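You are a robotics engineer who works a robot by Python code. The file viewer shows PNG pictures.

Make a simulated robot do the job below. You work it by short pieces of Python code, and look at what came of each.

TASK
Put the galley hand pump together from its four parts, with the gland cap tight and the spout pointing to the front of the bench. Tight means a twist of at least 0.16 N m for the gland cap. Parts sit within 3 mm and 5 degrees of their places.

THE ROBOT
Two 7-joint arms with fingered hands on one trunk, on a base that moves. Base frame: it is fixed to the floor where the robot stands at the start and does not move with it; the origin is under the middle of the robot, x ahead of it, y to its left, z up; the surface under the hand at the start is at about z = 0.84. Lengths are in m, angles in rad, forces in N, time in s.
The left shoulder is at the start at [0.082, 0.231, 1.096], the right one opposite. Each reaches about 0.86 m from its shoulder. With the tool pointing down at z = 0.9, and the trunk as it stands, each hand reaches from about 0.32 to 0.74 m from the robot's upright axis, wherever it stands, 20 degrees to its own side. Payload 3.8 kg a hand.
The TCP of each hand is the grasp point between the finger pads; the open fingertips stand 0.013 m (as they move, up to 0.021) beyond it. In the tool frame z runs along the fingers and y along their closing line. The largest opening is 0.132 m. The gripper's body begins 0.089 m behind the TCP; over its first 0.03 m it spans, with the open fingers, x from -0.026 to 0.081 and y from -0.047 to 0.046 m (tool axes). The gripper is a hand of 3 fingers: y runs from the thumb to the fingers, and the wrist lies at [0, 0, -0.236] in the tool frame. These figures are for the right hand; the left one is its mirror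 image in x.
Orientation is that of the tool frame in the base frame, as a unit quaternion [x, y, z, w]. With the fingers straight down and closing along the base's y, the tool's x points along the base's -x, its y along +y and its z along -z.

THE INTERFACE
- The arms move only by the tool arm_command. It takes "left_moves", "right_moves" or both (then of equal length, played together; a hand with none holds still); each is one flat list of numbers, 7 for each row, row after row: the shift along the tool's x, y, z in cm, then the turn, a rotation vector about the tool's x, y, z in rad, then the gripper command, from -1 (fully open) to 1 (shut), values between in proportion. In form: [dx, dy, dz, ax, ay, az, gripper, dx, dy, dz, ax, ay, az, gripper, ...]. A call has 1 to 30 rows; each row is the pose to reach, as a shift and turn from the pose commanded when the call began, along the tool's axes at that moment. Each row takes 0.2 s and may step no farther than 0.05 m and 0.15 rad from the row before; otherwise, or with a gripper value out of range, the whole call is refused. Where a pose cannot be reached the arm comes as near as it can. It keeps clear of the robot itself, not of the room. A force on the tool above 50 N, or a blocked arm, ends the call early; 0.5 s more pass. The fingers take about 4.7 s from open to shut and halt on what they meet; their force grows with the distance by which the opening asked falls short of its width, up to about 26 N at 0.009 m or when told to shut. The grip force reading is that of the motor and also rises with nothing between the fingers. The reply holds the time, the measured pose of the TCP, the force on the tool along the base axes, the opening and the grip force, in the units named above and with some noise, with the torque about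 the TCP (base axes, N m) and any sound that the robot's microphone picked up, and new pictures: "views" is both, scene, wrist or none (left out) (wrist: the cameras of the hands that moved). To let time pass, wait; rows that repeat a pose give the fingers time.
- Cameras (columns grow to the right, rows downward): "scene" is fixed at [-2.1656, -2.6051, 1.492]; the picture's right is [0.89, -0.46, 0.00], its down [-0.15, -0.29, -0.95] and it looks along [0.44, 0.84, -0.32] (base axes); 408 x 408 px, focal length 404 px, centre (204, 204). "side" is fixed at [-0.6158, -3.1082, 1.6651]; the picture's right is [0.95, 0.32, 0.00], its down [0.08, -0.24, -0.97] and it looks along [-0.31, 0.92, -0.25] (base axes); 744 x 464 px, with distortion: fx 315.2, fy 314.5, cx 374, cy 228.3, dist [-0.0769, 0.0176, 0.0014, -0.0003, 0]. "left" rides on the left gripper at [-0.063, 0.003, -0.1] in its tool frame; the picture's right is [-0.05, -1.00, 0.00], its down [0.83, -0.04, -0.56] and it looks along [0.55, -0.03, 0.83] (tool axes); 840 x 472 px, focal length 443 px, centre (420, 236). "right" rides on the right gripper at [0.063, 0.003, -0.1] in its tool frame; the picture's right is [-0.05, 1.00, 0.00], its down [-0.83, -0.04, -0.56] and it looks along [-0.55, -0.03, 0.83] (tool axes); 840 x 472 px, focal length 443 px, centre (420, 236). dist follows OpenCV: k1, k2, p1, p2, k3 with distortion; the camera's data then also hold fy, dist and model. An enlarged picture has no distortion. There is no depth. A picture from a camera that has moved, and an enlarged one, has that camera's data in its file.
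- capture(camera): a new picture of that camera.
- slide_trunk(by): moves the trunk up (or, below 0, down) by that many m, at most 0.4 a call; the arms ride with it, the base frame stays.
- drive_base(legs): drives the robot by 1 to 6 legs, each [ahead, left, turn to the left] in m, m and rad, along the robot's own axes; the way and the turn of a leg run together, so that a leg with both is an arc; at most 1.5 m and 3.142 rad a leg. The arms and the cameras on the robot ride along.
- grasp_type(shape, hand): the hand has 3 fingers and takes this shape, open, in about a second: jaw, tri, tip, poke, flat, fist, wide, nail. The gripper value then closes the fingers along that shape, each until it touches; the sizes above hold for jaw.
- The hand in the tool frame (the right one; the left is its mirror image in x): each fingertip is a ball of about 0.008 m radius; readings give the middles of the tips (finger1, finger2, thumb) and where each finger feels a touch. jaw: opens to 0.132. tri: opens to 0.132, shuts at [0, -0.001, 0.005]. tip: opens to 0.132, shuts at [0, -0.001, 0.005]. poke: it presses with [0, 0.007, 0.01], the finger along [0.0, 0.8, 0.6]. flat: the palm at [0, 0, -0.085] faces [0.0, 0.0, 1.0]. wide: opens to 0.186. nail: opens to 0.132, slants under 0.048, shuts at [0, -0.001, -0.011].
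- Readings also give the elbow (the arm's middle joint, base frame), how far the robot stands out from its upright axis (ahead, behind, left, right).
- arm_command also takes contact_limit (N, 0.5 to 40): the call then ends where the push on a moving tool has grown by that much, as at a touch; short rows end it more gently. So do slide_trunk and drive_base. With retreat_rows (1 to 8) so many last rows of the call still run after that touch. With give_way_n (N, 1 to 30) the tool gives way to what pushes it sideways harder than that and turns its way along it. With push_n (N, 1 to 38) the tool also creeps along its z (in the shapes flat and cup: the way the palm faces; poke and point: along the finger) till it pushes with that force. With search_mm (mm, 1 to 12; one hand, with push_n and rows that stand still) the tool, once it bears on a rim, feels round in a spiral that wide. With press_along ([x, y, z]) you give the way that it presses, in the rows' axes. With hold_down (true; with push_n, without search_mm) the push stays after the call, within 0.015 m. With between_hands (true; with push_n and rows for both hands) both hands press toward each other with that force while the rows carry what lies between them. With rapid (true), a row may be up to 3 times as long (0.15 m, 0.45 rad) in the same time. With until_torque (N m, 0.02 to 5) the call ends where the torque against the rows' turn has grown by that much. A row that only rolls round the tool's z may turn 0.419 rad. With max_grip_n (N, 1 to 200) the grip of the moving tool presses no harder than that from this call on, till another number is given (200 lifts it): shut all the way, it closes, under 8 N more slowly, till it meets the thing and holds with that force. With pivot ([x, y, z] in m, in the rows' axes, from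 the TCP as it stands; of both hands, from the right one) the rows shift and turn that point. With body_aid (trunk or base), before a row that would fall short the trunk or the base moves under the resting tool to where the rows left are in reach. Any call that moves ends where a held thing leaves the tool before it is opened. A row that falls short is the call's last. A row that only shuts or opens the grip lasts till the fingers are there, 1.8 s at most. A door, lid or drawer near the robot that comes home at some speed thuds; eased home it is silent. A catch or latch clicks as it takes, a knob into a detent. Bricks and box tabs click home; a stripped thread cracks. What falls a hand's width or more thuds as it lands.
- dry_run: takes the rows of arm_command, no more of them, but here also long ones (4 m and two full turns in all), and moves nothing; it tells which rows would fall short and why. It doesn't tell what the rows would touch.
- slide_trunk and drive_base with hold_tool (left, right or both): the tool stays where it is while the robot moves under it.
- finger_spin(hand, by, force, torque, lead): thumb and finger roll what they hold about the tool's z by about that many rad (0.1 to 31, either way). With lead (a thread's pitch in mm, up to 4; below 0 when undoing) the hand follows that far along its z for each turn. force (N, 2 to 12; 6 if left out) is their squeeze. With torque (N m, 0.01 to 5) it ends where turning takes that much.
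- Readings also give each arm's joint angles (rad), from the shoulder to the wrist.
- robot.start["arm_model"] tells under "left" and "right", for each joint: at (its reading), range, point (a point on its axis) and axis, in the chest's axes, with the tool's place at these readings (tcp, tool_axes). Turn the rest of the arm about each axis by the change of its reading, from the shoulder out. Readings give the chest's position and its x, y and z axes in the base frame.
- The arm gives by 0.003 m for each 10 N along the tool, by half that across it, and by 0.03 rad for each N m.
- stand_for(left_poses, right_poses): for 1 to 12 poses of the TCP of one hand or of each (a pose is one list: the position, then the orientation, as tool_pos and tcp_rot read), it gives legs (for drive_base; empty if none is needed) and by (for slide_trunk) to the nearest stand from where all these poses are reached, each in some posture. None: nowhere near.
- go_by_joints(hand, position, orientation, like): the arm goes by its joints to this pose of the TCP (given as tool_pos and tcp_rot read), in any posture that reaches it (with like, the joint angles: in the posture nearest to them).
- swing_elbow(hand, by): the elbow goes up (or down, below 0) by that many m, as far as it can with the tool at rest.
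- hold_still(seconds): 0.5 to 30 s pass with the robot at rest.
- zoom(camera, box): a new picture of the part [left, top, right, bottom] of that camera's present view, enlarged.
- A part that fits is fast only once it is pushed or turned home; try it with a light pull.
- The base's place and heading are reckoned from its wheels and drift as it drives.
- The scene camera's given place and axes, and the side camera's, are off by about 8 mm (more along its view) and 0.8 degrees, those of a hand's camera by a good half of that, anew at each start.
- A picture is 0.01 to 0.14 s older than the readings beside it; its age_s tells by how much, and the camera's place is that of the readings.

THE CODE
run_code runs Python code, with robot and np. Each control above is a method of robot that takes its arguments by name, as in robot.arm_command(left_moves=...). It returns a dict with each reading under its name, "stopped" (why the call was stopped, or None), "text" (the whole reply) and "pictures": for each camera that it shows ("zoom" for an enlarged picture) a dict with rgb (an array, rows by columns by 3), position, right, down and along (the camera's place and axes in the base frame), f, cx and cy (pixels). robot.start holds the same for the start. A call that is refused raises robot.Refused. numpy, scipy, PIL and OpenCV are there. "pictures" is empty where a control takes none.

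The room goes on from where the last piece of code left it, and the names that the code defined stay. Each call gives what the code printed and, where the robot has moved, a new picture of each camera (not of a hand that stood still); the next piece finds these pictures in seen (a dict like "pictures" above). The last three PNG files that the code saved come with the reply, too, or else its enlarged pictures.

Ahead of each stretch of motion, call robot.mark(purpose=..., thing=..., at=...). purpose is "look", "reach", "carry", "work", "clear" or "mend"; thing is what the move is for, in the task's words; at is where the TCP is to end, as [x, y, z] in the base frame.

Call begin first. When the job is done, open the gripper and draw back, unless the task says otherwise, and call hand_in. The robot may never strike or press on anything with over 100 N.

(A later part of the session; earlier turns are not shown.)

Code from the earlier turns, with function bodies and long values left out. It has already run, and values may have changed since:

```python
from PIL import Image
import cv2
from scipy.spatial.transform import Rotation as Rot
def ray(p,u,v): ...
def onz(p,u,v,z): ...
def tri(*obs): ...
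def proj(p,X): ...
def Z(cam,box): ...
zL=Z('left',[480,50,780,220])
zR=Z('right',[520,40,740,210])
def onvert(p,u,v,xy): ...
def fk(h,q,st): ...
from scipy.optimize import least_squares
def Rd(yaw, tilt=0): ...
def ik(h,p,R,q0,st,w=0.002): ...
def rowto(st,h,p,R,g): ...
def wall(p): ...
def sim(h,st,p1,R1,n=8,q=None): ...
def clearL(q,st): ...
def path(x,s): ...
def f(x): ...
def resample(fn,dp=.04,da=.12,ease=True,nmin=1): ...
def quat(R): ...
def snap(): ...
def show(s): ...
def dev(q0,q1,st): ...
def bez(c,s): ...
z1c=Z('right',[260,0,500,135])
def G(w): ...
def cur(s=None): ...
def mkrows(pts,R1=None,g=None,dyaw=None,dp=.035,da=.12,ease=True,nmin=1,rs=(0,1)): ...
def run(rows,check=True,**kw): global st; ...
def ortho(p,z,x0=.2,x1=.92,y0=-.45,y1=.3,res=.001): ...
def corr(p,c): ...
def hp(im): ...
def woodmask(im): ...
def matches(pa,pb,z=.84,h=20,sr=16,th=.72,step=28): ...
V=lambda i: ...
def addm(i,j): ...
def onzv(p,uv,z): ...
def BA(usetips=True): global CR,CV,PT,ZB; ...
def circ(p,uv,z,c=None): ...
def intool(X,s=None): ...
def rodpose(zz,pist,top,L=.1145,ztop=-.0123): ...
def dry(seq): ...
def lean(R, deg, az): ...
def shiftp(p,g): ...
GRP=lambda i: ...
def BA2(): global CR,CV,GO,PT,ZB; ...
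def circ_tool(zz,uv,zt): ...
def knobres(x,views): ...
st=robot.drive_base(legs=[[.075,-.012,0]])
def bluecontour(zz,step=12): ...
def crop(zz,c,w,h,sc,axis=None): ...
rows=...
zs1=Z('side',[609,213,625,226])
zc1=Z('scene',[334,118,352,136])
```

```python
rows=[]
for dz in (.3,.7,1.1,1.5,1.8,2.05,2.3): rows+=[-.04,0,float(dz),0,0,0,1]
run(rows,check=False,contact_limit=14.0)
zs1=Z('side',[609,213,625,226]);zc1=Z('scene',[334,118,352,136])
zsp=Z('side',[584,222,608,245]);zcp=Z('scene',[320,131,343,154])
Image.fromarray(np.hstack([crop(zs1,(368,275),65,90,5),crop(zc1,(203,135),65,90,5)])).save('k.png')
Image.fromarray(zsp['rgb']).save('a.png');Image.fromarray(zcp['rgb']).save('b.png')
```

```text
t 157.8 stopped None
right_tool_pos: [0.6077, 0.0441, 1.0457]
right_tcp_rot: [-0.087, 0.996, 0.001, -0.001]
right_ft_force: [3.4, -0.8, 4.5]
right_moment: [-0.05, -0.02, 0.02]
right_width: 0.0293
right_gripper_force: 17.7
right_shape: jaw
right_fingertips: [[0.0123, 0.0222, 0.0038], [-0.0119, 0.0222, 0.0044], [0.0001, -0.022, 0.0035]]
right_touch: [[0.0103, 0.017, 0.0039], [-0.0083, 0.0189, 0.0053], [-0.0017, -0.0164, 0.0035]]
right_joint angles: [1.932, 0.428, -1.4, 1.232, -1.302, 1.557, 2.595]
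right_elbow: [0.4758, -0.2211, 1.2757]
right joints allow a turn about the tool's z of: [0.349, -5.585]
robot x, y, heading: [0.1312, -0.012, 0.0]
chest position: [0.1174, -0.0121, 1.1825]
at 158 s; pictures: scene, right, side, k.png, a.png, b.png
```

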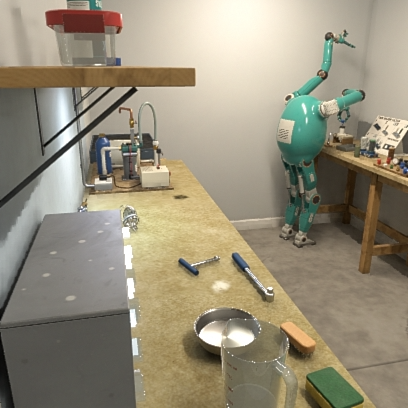

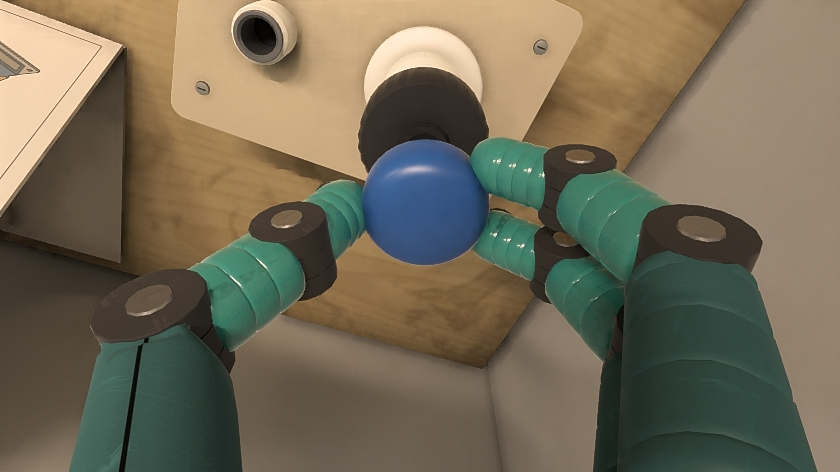

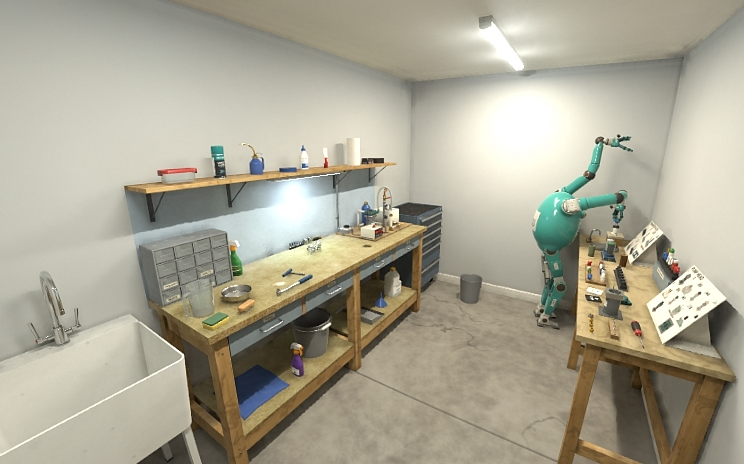

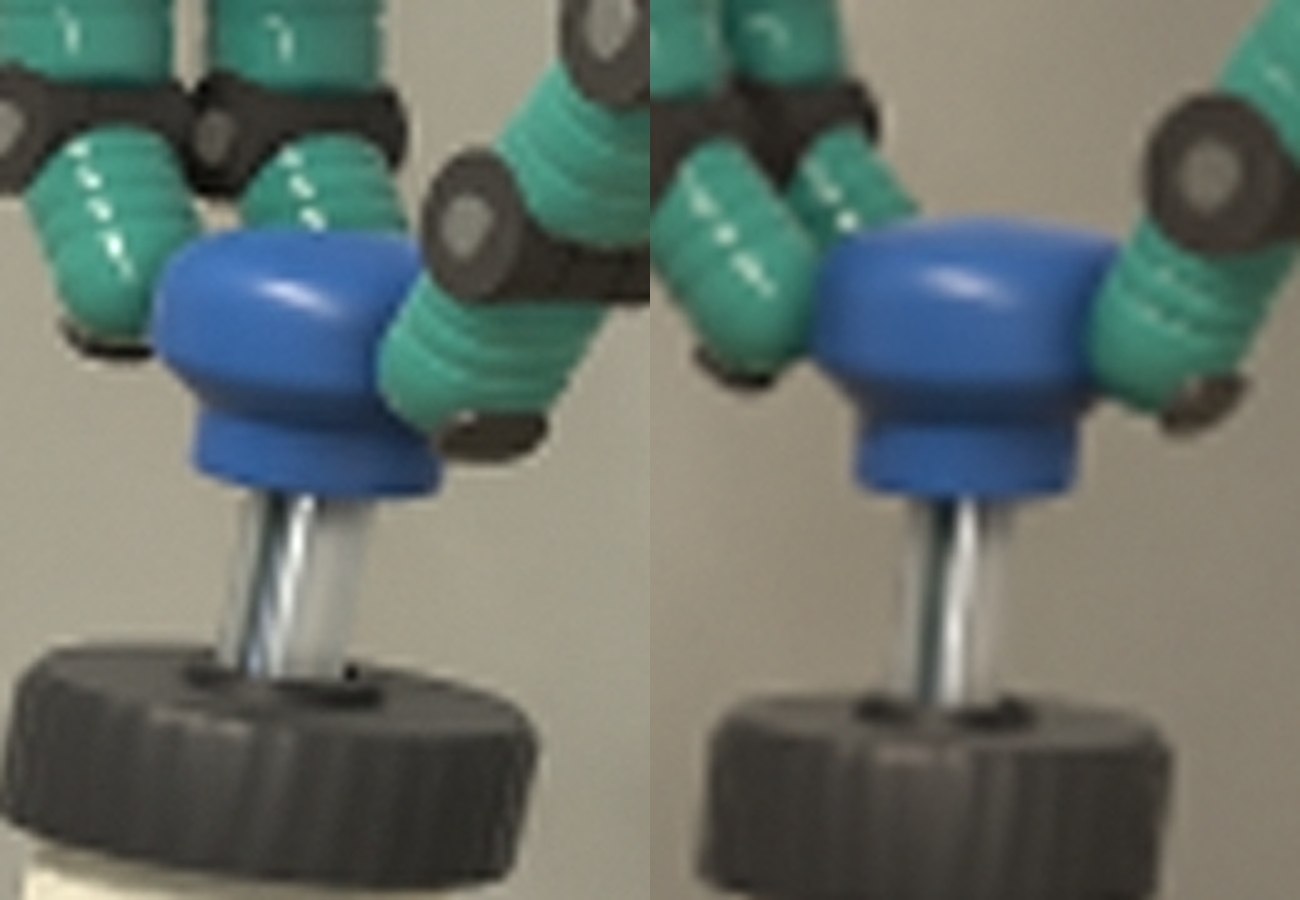

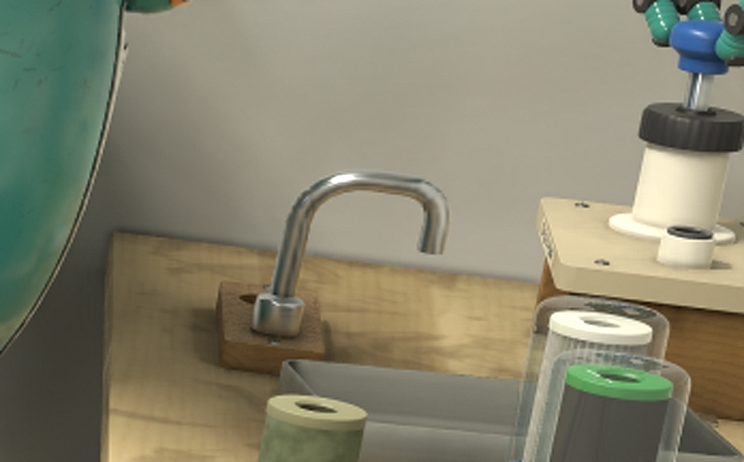

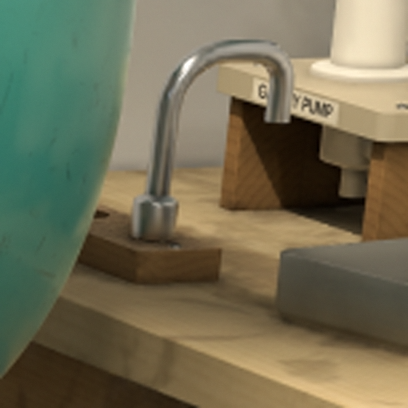

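```python
kn=[('rscrewR',272,343),('dscrew1',601,262),('dscrew2',582,205),('socket',690,232)]
s=least_squares(lambda c:np.r_[np.concatenate([proj(corr(zsp,c),PT[n])-[u,v] for n,u,v in kn]),c/[.01,.01,.02,.02,.02,.02]],np.zeros(6),x_scale=.001);CS=s.x;print(CS,s.fun[:8])
tdir=PT['dscrew2']-PT['dscrew1'];t2=PT['rscrewL']-PT['rscrewR'];print(np.degrees(np.arctan2(tdir[0],tdir[1])),np.degrees(np.arctan2(t2[0],t2[1])))
tdir[2]=0;tdir/=np.linalg.norm(tdir);ndir=np.array([tdir[1],-tdir[0],0])
col,e=tri((corr(zL,CV['L']),432,287),(corr(zR,CV[0]),320,151));print(col,e)
tip,e=tri((corr(zL,CV['L']),655,117),(corr(zR,CV[0]),277,388),(corr(z1c,CV[1]),74,318));print(tip,e,np.degrees(np.arctan2(*(tip-col)[1::-1])))
def onplane(p,u,v,X0,nv):
    o,d=ray(p,u,v);return o+d*((X0-o)@nv)/(d@nv)
for uv in [(277,331),(282,300),(290,260),(299,217),(310,197),(328,184),(350,180),(380,182),(408,186),(427,193),(436,210),(431,250)]:
    X=onplane(corr(zsp,CS),*uv,col,tdir);print(uv,round((X-col)@ndir,4),round(X[2],4))
```

```text
[ 0.0188 -0.003   0.0129 -0.0071  0.0055  0.0056] [ 1.113  -0.7523  0.5677  0.1103 -1.0399  0.3389 -0.5497  0.2813]
14.77516625157271 14.848641299283925
[ 0.3946 -0.0193  0.8792] [0.0002, 0.0002]
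[ 0.4587 -0.037   0.9219] [0.0003, 0.0007, 0.0008] -15.398632630375364
(277, 331) 0.0034 0.8609
(282, 300) 0.003 0.8803
(290, 260) 0.0033 0.9053
(299, 217) 0.0038 0.932
(310, 197) 0.0073 0.9449
(328, 184) 0.0147 0.954
(350, 180) 0.0248 0.958
(380, 182) 0.0392 0.9588
(408, 186) 0.0527 0.9584
(427, 193) 0.0623 0.9555
(436, 210) 0.068 0.946
(431, 250) 0.0693 0.9217
at 158 s; pictures: none, as the robot has not moved
```

```python
STEM=np.array([.3965,-.0195,0]);SOC=np.array([.5885,-.0298,.9418])
pg=STEM+ndir*.03+[0,0,.963];ps=SOC*[1,1,0]-ndir*.03+[0,0,1.044]
up=np.array([0,0,1.])
print('1',dry([([.607,.044,1.08],Rd(10)),([.55,.02,1.09],Rd(120)),([.49,0,1.07],Rd(230)),(pg+.04*up,Rd(345)),(pg,Rd(345)),(pg+.05*up,Rd(345)),([.47,-.04,1.08],Rd(255)),(ps+.04*up,Rd(165)),(ps,Rd(165))]))
print('1b',dry([([.607,.044,1.08],Rd(10)),(pg+.04*up,Rd(-15)),(pg,Rd(-15)),(pg+.05*up,Rd(345)),([.47,-.04,1.08],Rd(75)),(ps+.04*up,Rd(165)),(ps,Rd(165))]))
print('2',dry([([.607,.044,1.08],Rd(10)),([.52,0,1.07],Rd(90)),(pg+.04*up,Rd(165)),(pg,Rd(165)),(pg+.05*up,Rd(165)),([.47,-.04,1.08],Rd(75)),(ps+.04*up,Rd(-15)),(ps,Rd(-15)),(ps,Rd(-22))]))
q=np.array(st['right_joint angles'])
for P in (pg,ps):
    q2,e=sim('right',st,P,Rd(100),q=q);print(q2,e,fk('right',q2,st)[2][3])
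```

```text
1 right hand would fall short: row 3, 4, 7, 8 (row 3: joint 3, 7 at its end (1 is at the shoulder); short by 0.02 m and 1.361 rad; another posture of the arm reaches the last pose; with body_aid the robot looks for a place from which the rows are in reach)
1b every row is in reach
2 every row is in reach
[ 1.738   0.6817 -1.386   2.1612 -1.5063  1.4285  1.6593] 2.74832772926207e-06 [ 0.4737 -0.3197  1.2396]
[ 1.8155  0.6677 -1.2813  1.6478 -1.3693  1.5992  1.1955] 3.3538313135024247e-06 [ 0.4718 -0.3078  1.2659]
at 158 s; pictures: scene, side
```

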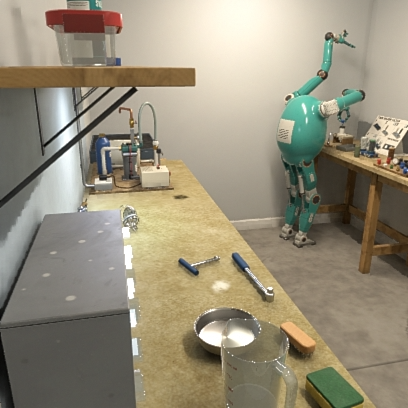

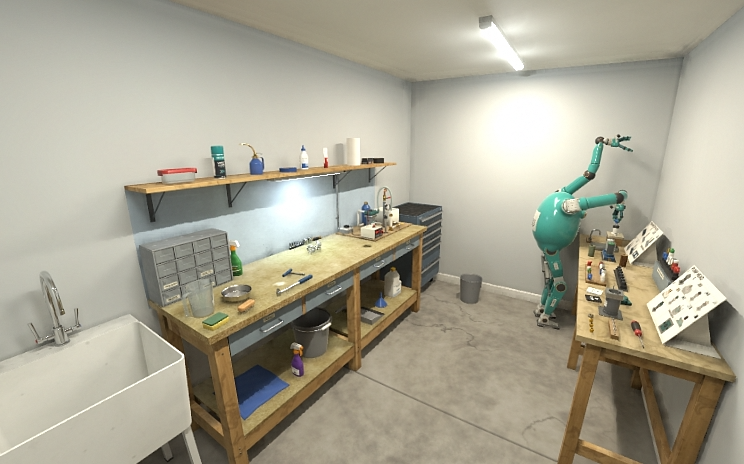

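```python
p,R=cur();gk=G(.046)
robot.mark(purpose='clear',thing='knob',at=[.605,.044,1.075])
run([0,0,-.2,0,0,0,gk]*1+[0,0,-.2,0,0,0,gk]+[0,0,-1.0,0,0,0,gk,0,0,-2.2,0,0,0,gk,.3,0,-3.4,0,0,0,gk] if False else [0,0,0,0,0,0,gk,0,0,-1.0,0,0,0,gk,0,0,-2.2,0,0,0,gk,.3,0,-3.4,0,0,0,gk],check=False)
zs1=Z('side',[609,213,625,226]);zc1=Z('scene',[334,118,352,136])
Rs=Rd(-14.8)
robot.mark(purpose='reach',thing='spout',at=list(map(float,pg)))
run(mkrows([[.45,-.01,1.10],pg+.035*up],Rs,G(.04),dp=.025));print(snap());print(pg)
z36=Z('right',[280,0,560,310])
Image.fromarray(np.hstack([crop(zs1,(368,275),65,90,5),crop(zc1,(203,135),65,90,5)])).save('k.png');Image.fromarray(z36['rgb']).save('a.png')
```

```text
t 160.7 stopped None
right_tool_pos: [0.6057, 0.0424, 1.0749]
right_tcp_rot: [-0.087, 0.996, 0.001, -0.002]
right_ft_force: [0.1, -0.5, 0.0]
right_moment: [0.01, 0.0, -0.03]
right_width: 0.0455
right_gripper_force: 0.1
right_shape: jaw
right_fingertips: [[0.0121, 0.0306, 0.0059], [-0.0123, 0.0312, 0.005], [-0.0003, -0.0321, 0.0041]]
right_joint angles: [1.974, 0.442, -1.375, 1.216, -1.269, 1.604, 2.587]
right_elbow: [0.469, -0.2262, 1.2916]
right joints allow a turn about the tool's z of: [1.047, -5.585]
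robot x, y, heading: [0.1312, -0.012, 0.0]
chest position: [0.1176, -0.0119, 1.1824]
t 163.4 stopped None
right_tool_pos: [0.4249, -0.0283, 0.9967]
right_tcp_rot: [0.129, 0.992, 0.001, 0.003]
right_ft_force: [-0.2, 0.3, -0.2]
right_moment: [0.0, -0.02, 0.0]
right_width: 0.0398
right_gripper_force: 0.0
right_shape: jaw
right_fingertips: [[0.0123, 0.0286, 0.0046], [-0.0121, 0.0278, 0.0052], [0.0001, -0.029, 0.0037]]
right_joint angles: [2.683, 0.463, -2.285, 2.14, -0.592, 0.564, 3.021]
right_elbow: [0.3403, -0.189, 1.4708]
right joints allow a turn about the tool's z of: [0.873, -6.283]
robot x, y, heading: [0.1312, -0.012, 0.0]
chest position: [0.1133, -0.0127, 1.1833]
36
[ 0.4255 -0.0272  0.963 ]
at 163 s; pictures: scene, right, side, k.png, a.png
```

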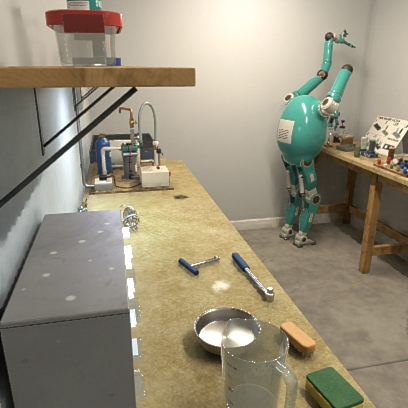

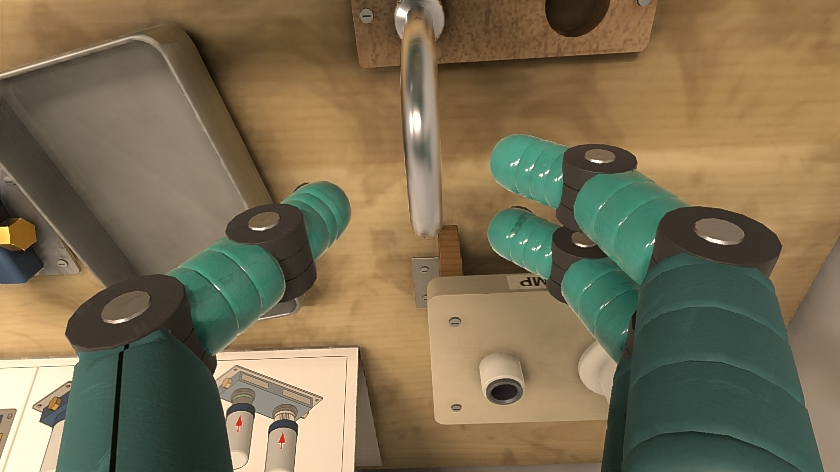

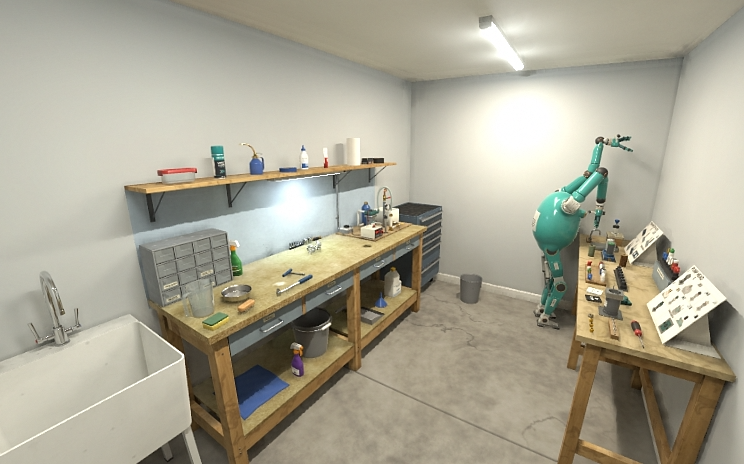

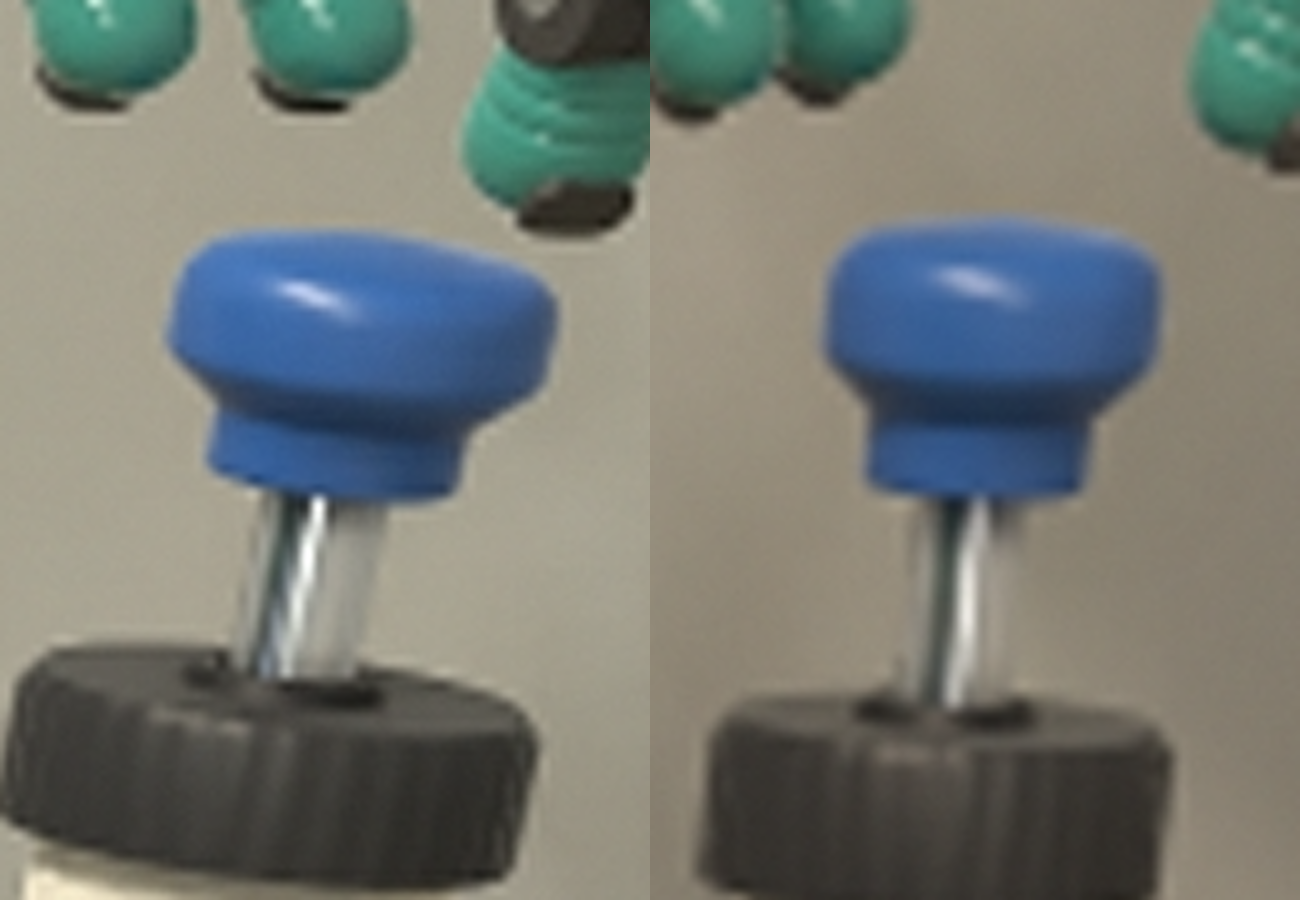

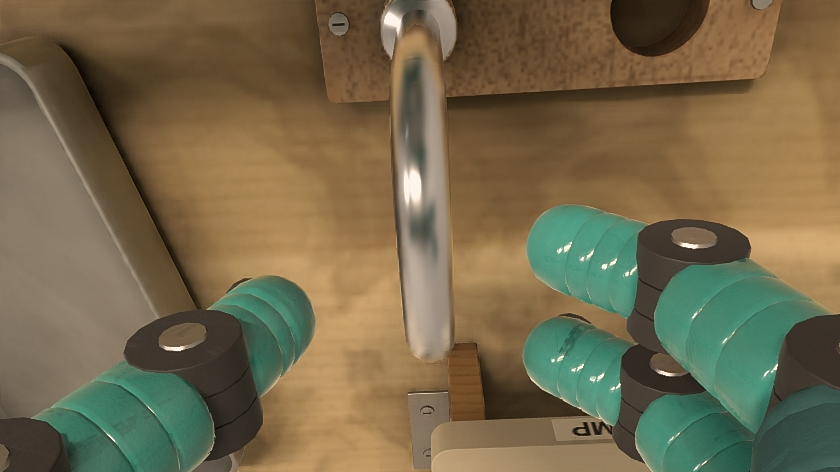

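```python
c=corr(z36,CR)
print('rscrew',onz(c,338,24,.8603),PT['rscrewR'],onz(c,761,2,.8607),PT['rscrewL'],'dscrew1',onz(corr(V(36),CR),455,321.5,.9241),PT['dscrew1'])
colw=onz(c,419,34,.8785);print(colw,intool(colw))
A=[onz(c,u,v,.9585) for u,v in [(421.5,180),(424.5,240),(427,290)]];print([intool(a) for a in A])
yoff=np.mean([intool(a)[1] for a in A]);xoff=intool(colw)[0]-.030
p,R=cur();dz=p[2]-.9625
print(xoff,yoff,dz)
rows=[]
for s_ in (.15,.4,.65,.88,1): rows+=[float(100*xoff*min(1,2*s_)),float(100*(yoff+.0003)*min(1,2*s_)),float(100*dz*s_),0,0,0,G(.024)]
run(rows);print(snap())
z37=Z('right',[280,0,560,330]);zsp2=Z('side',[584,222,608,245]);zcp=Z('scene',[320,127,343,150])
```

```text
rscrew [ 0.3864 -0.0445  0.8603] [ 0.389  -0.0443  0.8603] [0.4218 0.0853 0.8607] [0.4237 0.0864 0.8607] dscrew1 [ 0.5382 -0.0454  0.9241] [ 0.5427 -0.0458  0.9241]
[ 0.3948 -0.0197  0.8785] [0.032  0.0003 0.118 ]
[array([0.0145, 0.0004, 0.0381]), array([0.0005, 0.0003, 0.0382]), array([-0.0124,  0.0003,  0.0383])]
0.0020220401463956483 0.0003408590500572457 0.03420000000000001
t 164.8 stopped None
right_tool_pos: [0.4233, -0.0254, 0.964]
right_tcp_rot: [0.129, 0.992, 0.001, 0.003]
right_ft_force: [-0.6, 0.9, -0.2]
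right_moment: [0.03, -0.02, 0.02]
right_width: 0.0238
right_gripper_force: 0.1
right_shape: jaw
right_fingertips: [[0.0122, 0.0185, 0.0058], [-0.0123, 0.0201, 0.0042], [-0.0002, -0.0214, 0.0036]]
right_joint angles: [2.681, 0.347, -2.347, 2.142, -0.511, 0.438, 2.96]
right_elbow: [0.3468, -0.1571, 1.4604]
right joints allow a turn about the tool's z of: [0.873, -6.283]
robot x, y, heading: [0.1311, -0.012, 0.0]
chest position: [0.1145, -0.0125, 1.1822]
37
at 165 s; pictures: scene, right, side, 378_zoom.png, 379_zoom.png, 380_zoom.png
```

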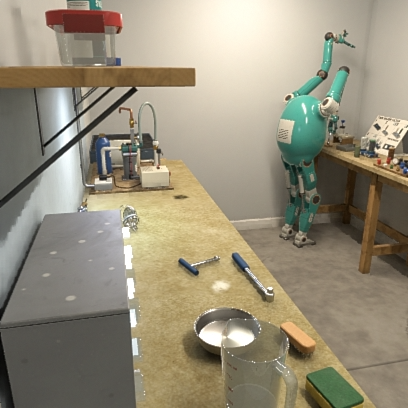

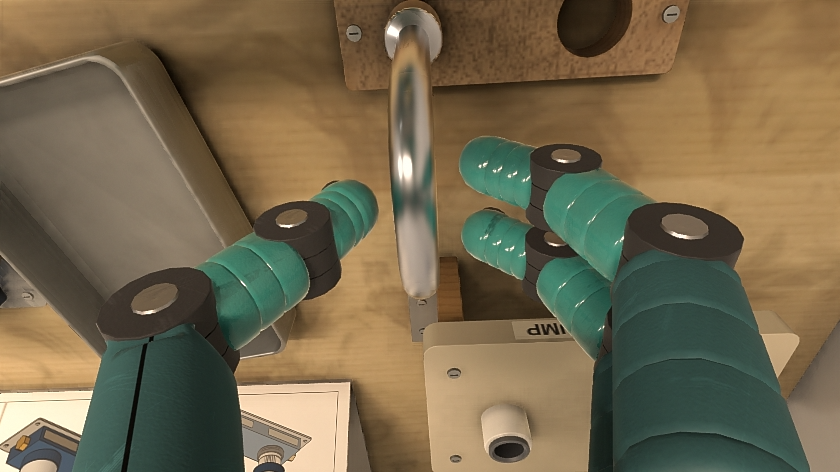

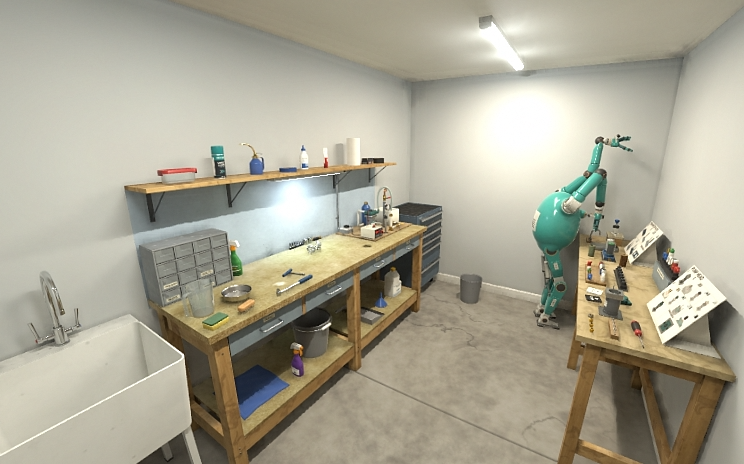

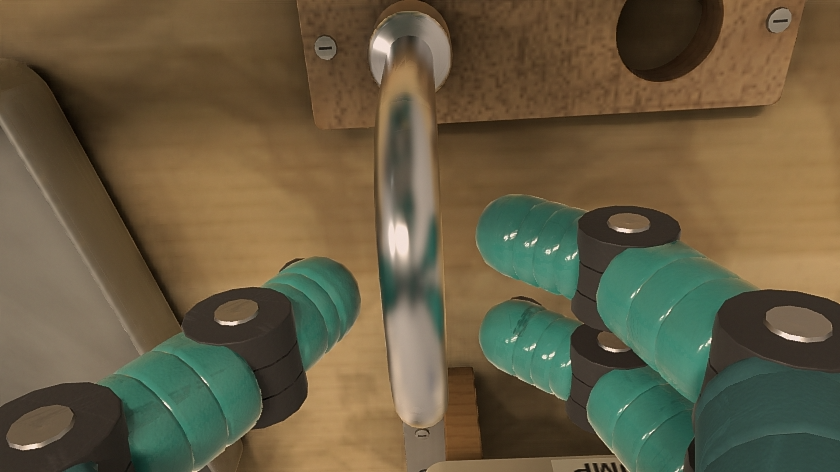

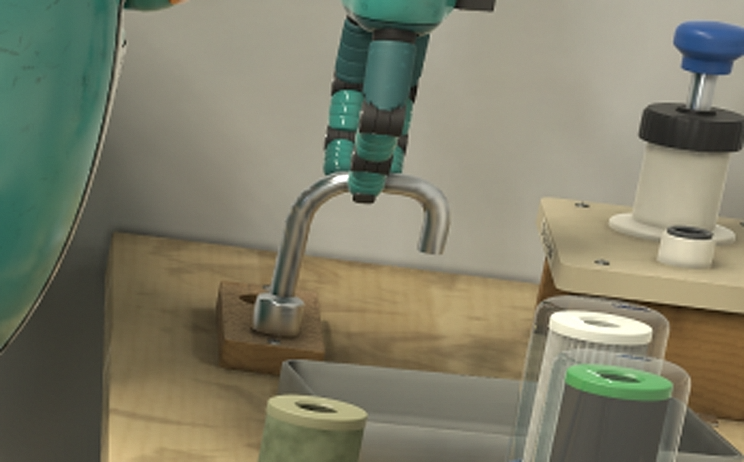

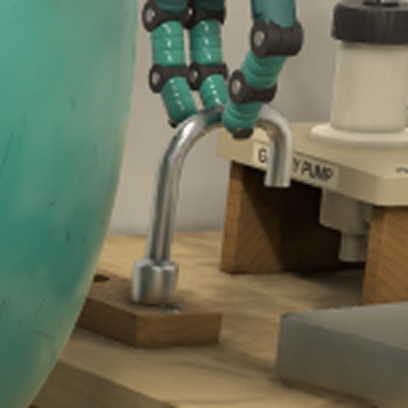

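```python
p,R=cur();c=corr(zsp2,CS)
im=cv2.resize(zsp2['rgb'][110:270,270:470],None,fx=6,fy=6,interpolation=cv2.INTER_CUBIC)
f=lambda X:tuple(int(v) for v in (proj(c,X)-[270,110])*6)
for t in st['right_fingertips']:
    X=p+R@np.array(t);cv2.circle(im,f(X),int(abs(f(X+[0,0,.008])[1]-f(X)[1])),(255,0,0),1);cv2.circle(im,f(X),3,(255,0,0),-1)
cv2.line(im,f(p+R@[.03,-.001,.005]),f(p+R@[-.03,-.001,.005]),(0,0,255),1)
for xx in(-.012,0,.012): cv2.circle(im,f(p+R@[xx,-.001,.005]),4,(0,0,255),-1)
Image.fromarray(im).save('k.png')
print(tri((corr(z36,CR),429,361),(corr(z37,CR),419,428)))
c=corr(z37,CR);print([intool(onz(c,u,v,.958)) for u,v in [(408.5,230),(412,295),(416,350)]],intool(onz(c,410,56,.8785)))
```

```text
(array([ 0.4524, -0.0349,  0.9658]), [0.0006, 0.0006])
[array([ 0.0123, -0.0009,  0.0059]), array([-0.0019, -0.0011,  0.006 ]), array([-0.0155, -0.0011,  0.0061])] [ 0.0288 -0.001   0.0853]
at 165 s; pictures: k.png
```

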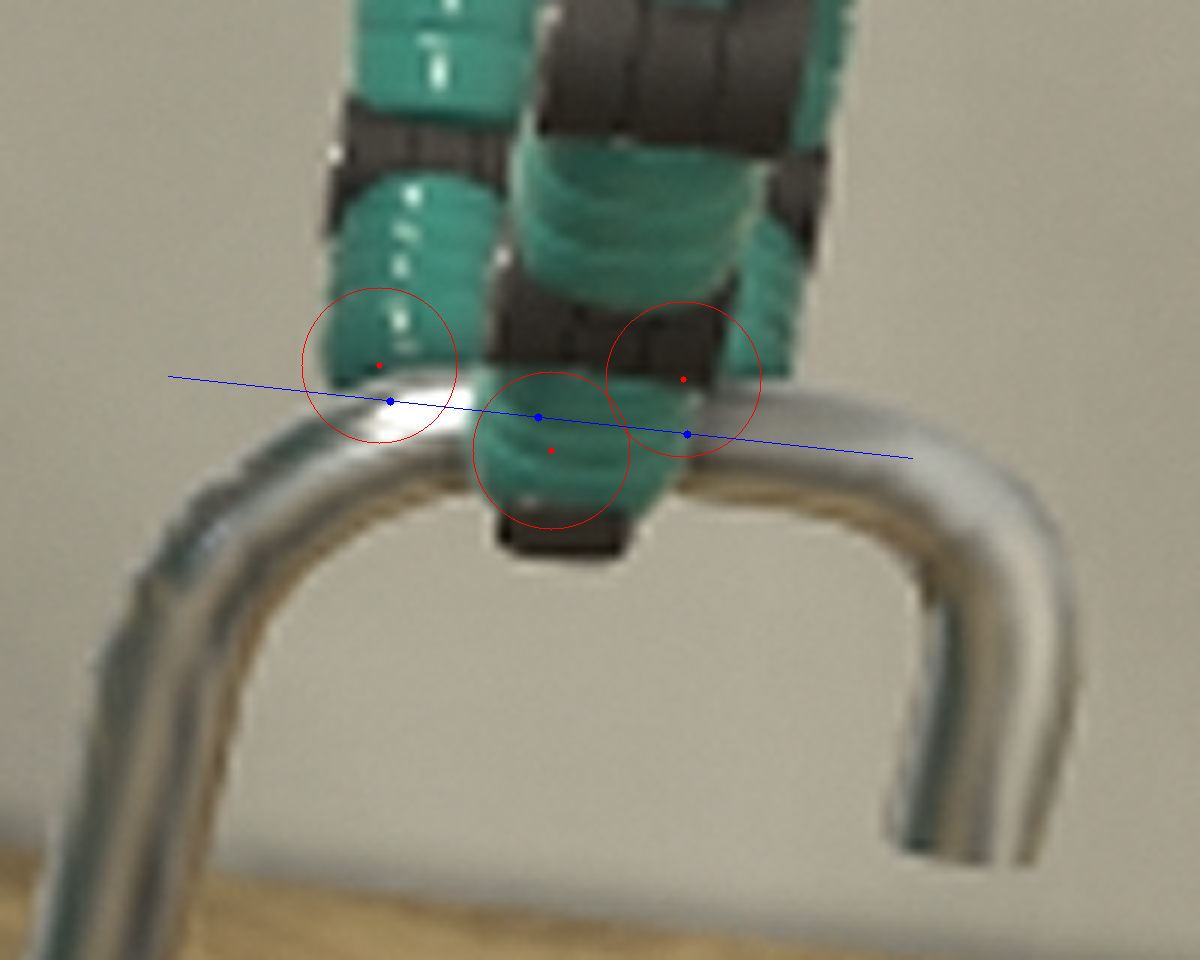

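```python
row=[-.15,-.06,.28,0,0,0]
run(row+[G(.024)]+row+[G(.024)]+(row+[1])*5,check=False,max_grip_n=22);print(snap())
z38=Z('right',[280,0,560,330]);zsp2=Z('side',[584,222,608,245]);zcp=Z('scene',[320,127,343,150])
```

```text
t 167.2 stopped None
right_tool_pos: [0.4242, -0.0273, 0.9601]
right_tcp_rot: [0.128, 0.992, 0.001, 0.003]
right_ft_force: [0.6, 0.2, -0.3]
right_mean force: [-0.22, 0.3, 0.0]
right_moment: [0.06, 0.02, 0.0]
right_width: 0.009
right_gripper_force: 22.0
right_shape: jaw
right_fingertips: [[0.0125, 0.0107, 0.0048], [-0.0121, 0.0109, 0.0044], [-0.0005, -0.0127, 0.0029]]
right_touch: [[0.0122, 0.0055, 0.0051], [-0.0122, 0.0068, 0.0028], [0.0001, -0.0071, 0.0018]]
right_joint angles: [2.686, 0.332, -2.363, 2.142, -0.476, 0.421, 2.925]
right_elbow: [0.3462, -0.1509, 1.4569]
right joints allow a turn about the tool's z of: [0.873, -6.283]
robot x, y, heading: [0.1312, -0.012, 0.0]
chest position: [0.1161, -0.0117, 1.1819]
38
at 167 s; pictures: scene, right, side, 384_zoom.png, 385_zoom.png, 386_zoom.png
```

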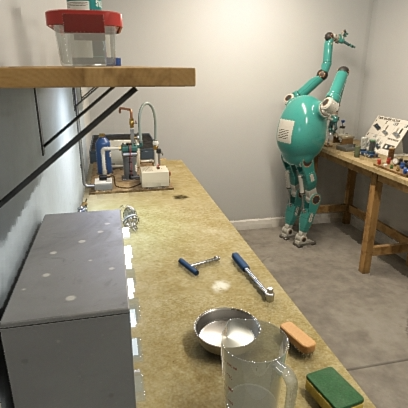

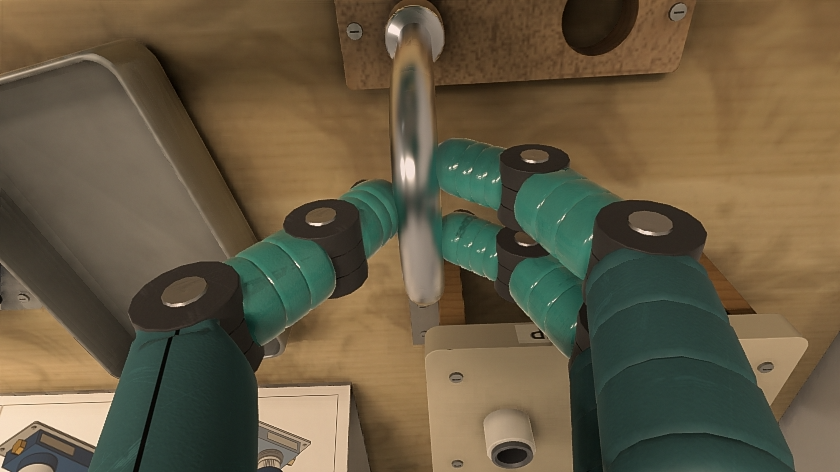

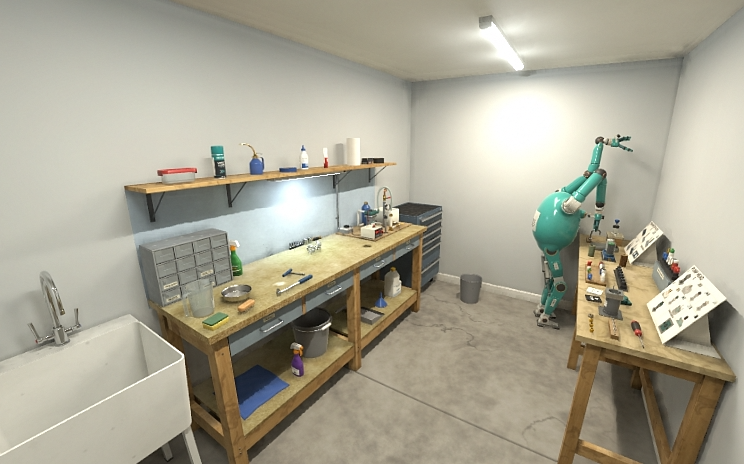

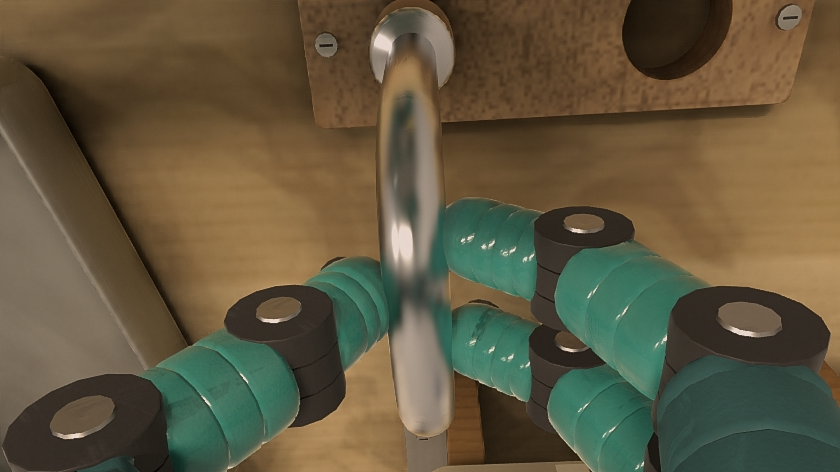

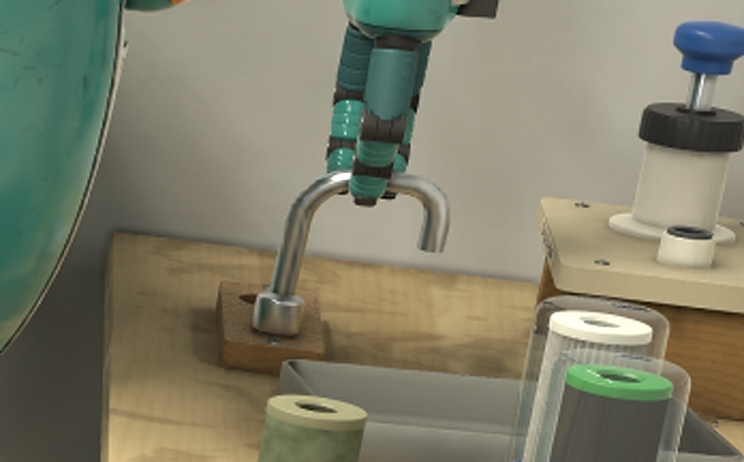

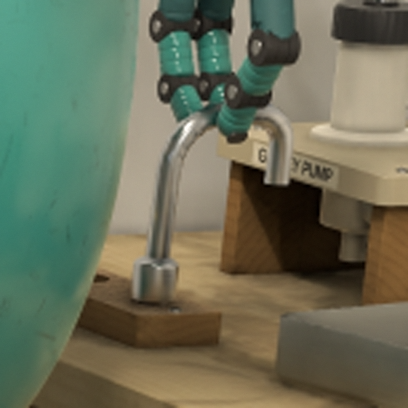

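```python
SG=st;COL0=intool(onz(corr(z38,CR),411.5,51,.8785));print(COL0)
robot.mark(purpose='carry',thing='spout',at=list(map(float,ps)))
rows=[]
for dz in (.2,.6,1.1,1.7,2.4,3.1,3.6): rows+=[0,0,-dz,0,0,0,1]
run(rows,contact_limit=8.0);print(snap())
z39=Z('right',[280,0,560,330]);zsp3=Z('side',[584,220,608,243]);zcp3=Z('scene',[320,127,343,150])
```

```text
[ 0.0315 -0.0001  0.0814]
t 169.2 stopped None
right_tool_pos: [0.4236, -0.0271, 0.9979]
right_tcp_rot: [0.128, 0.992, 0.001, 0.004]
right_ft_force: [-1.0, -0.3, -0.6]
right_moment: [0.01, 0.02, -0.01]
right_width: 0.009
right_gripper_force: 21.8
right_shape: jaw
right_fingertips: [[0.0125, 0.0107, 0.0048], [-0.0121, 0.0109, 0.0044], [-0.0004, -0.012, 0.0029]]
right_touch: [[0.011, 0.0064, 0.0052], [-0.0124, 0.0061, 0.0032], [0.0002, -0.0071, 0.0021]]
right_joint angles: [2.749, 0.417, -2.334, 2.142, -0.445, 0.532, 2.897]
right_elbow: [0.3304, -0.1727, 1.4777]
right joints allow a turn about the tool's z of: [0.873, -6.283]
robot x, y, heading: [0.1312, -0.012, 0.0]
chest position: [0.116, -0.0118, 1.1819]
39
at 169 s; pictures: scene, right, side, 391_zoom.png, 392_zoom.png, 393_zoom.png
```

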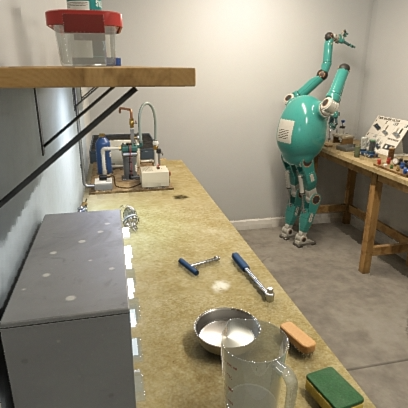

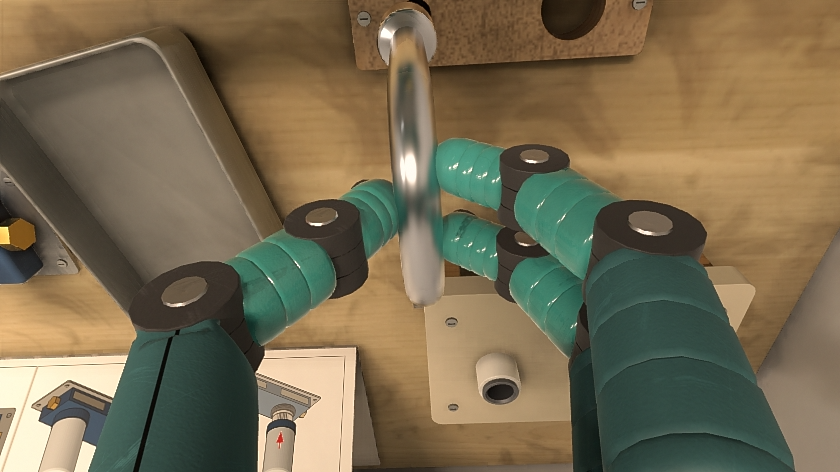

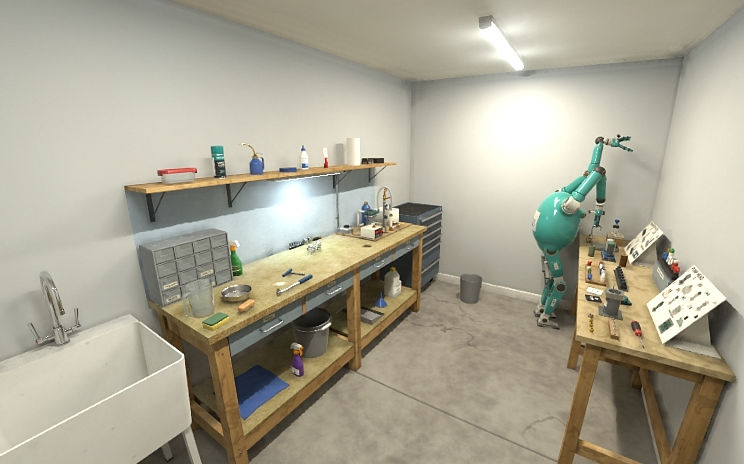

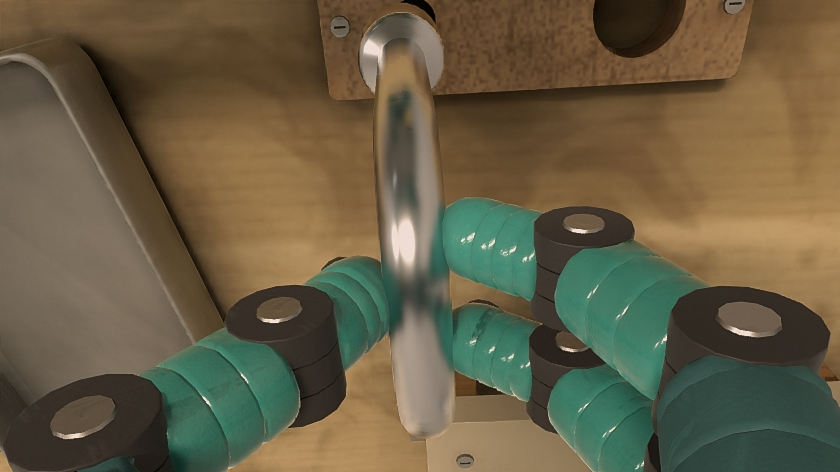

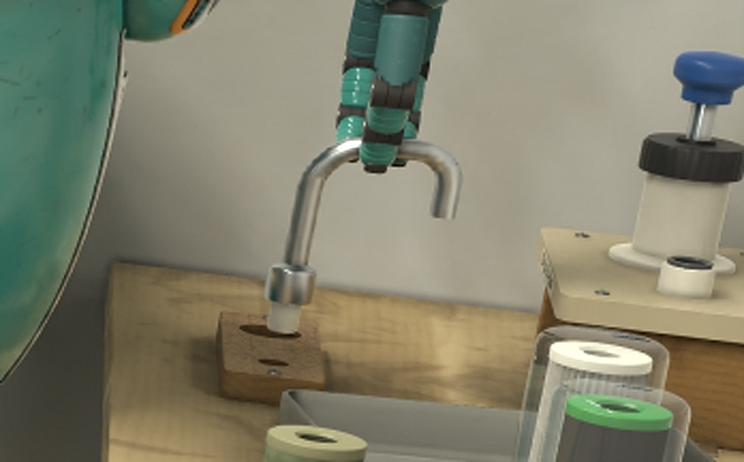

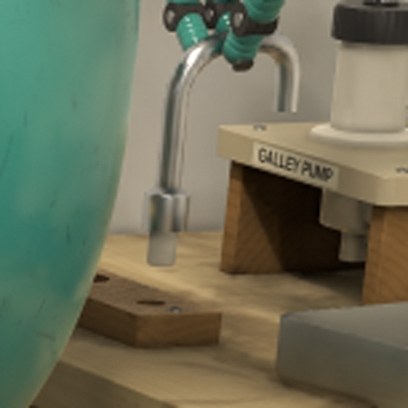

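```python
def coltool(zz,u,v,zt=.0814):
    p,R=cur();o,d=ray(corr(zz,CR),u,v);o=R.T@(o-p);d=R.T@d;return o+d*(zt-o[2])/d[2]
PIV=np.array([0,-.0005,.0035])
def spoutpose(c1):
    # small roll about x and pitch about y round the grip
    s=least_squares(lambda a:(Rot.from_rotvec([a[0],a[1],0]).apply(COL0-PIV)+PIV-c1)[:2],[0,0]);Q=Rot.from_rotvec([s.x[0],s.x[1],0])
    ax0=cur(SG)[1].T@np.array([0,0,-1.]);ax=Q.apply(ax0)
    return np.degrees(s.x),ax,Q.apply(COL0-PIV)+PIV+ax*.034
ang,ax,tipT=spoutpose(coltool(z39,401.5,57));print(ang,ax,tipT)
Rf=Rd(165.2)@Rot.align_vectors([[0,0,1]],[ax])[0].as_matrix()
tp=SOC+[0,0,.016]-Rf@tipT;print(tp)
p,R=cur()
run(mkrows([p+[.01,0,.09],[.5,-.025,1.095],tp],Rf,1,dyaw=180,da=.125));print(snap())
z40=Z('right',[280,0,560,330]);z40b=Z('right',[340,0,480,80]);zs=Z('side',[603,214,629,238])
```

```text
[ 2.431  -1.0874] [-0.0133 -0.0452  0.9989] [ 0.0295 -0.005   0.1159]
[ 0.5585 -0.0216  1.0734]
t 175.1 stopped None
right_tool_pos: [0.5587, -0.0211, 1.0728]
right_tcp_rot: [0.991, -0.13, 0.004, 0.027]
right_ft_force: [-0.5, -0.5, -0.7]
right_moment: [-0.02, 0.02, -0.04]
right_width: 0.009
right_gripper_force: 22.1
right_shape: jaw
right_fingertips: [[0.0125, 0.0107, 0.0048], [-0.0121, 0.0109, 0.0044], [-0.0004, -0.012, 0.0029]]
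right_touch: [[0.0107, 0.0064, 0.0049], [-0.0126, 0.0056, 0.0026], [0.0007, -0.0068, 0.0028]]
right_joint angles: [2.176, 0.665, -1.689, 1.588, -1.049, 1.389, -0.068]
right_elbow: [0.4395, -0.2763, 1.3597]
right joints allow a turn about the tool's z of: [3.665, -2.967]
robot x, y, heading: [0.1312, -0.012, 0.0]
chest position: [0.1164, -0.0117, 1.182]
40
at 175 s; pictures: scene, right, side, 398_zoom.png, 399_zoom.png, 400_zoom.png
```

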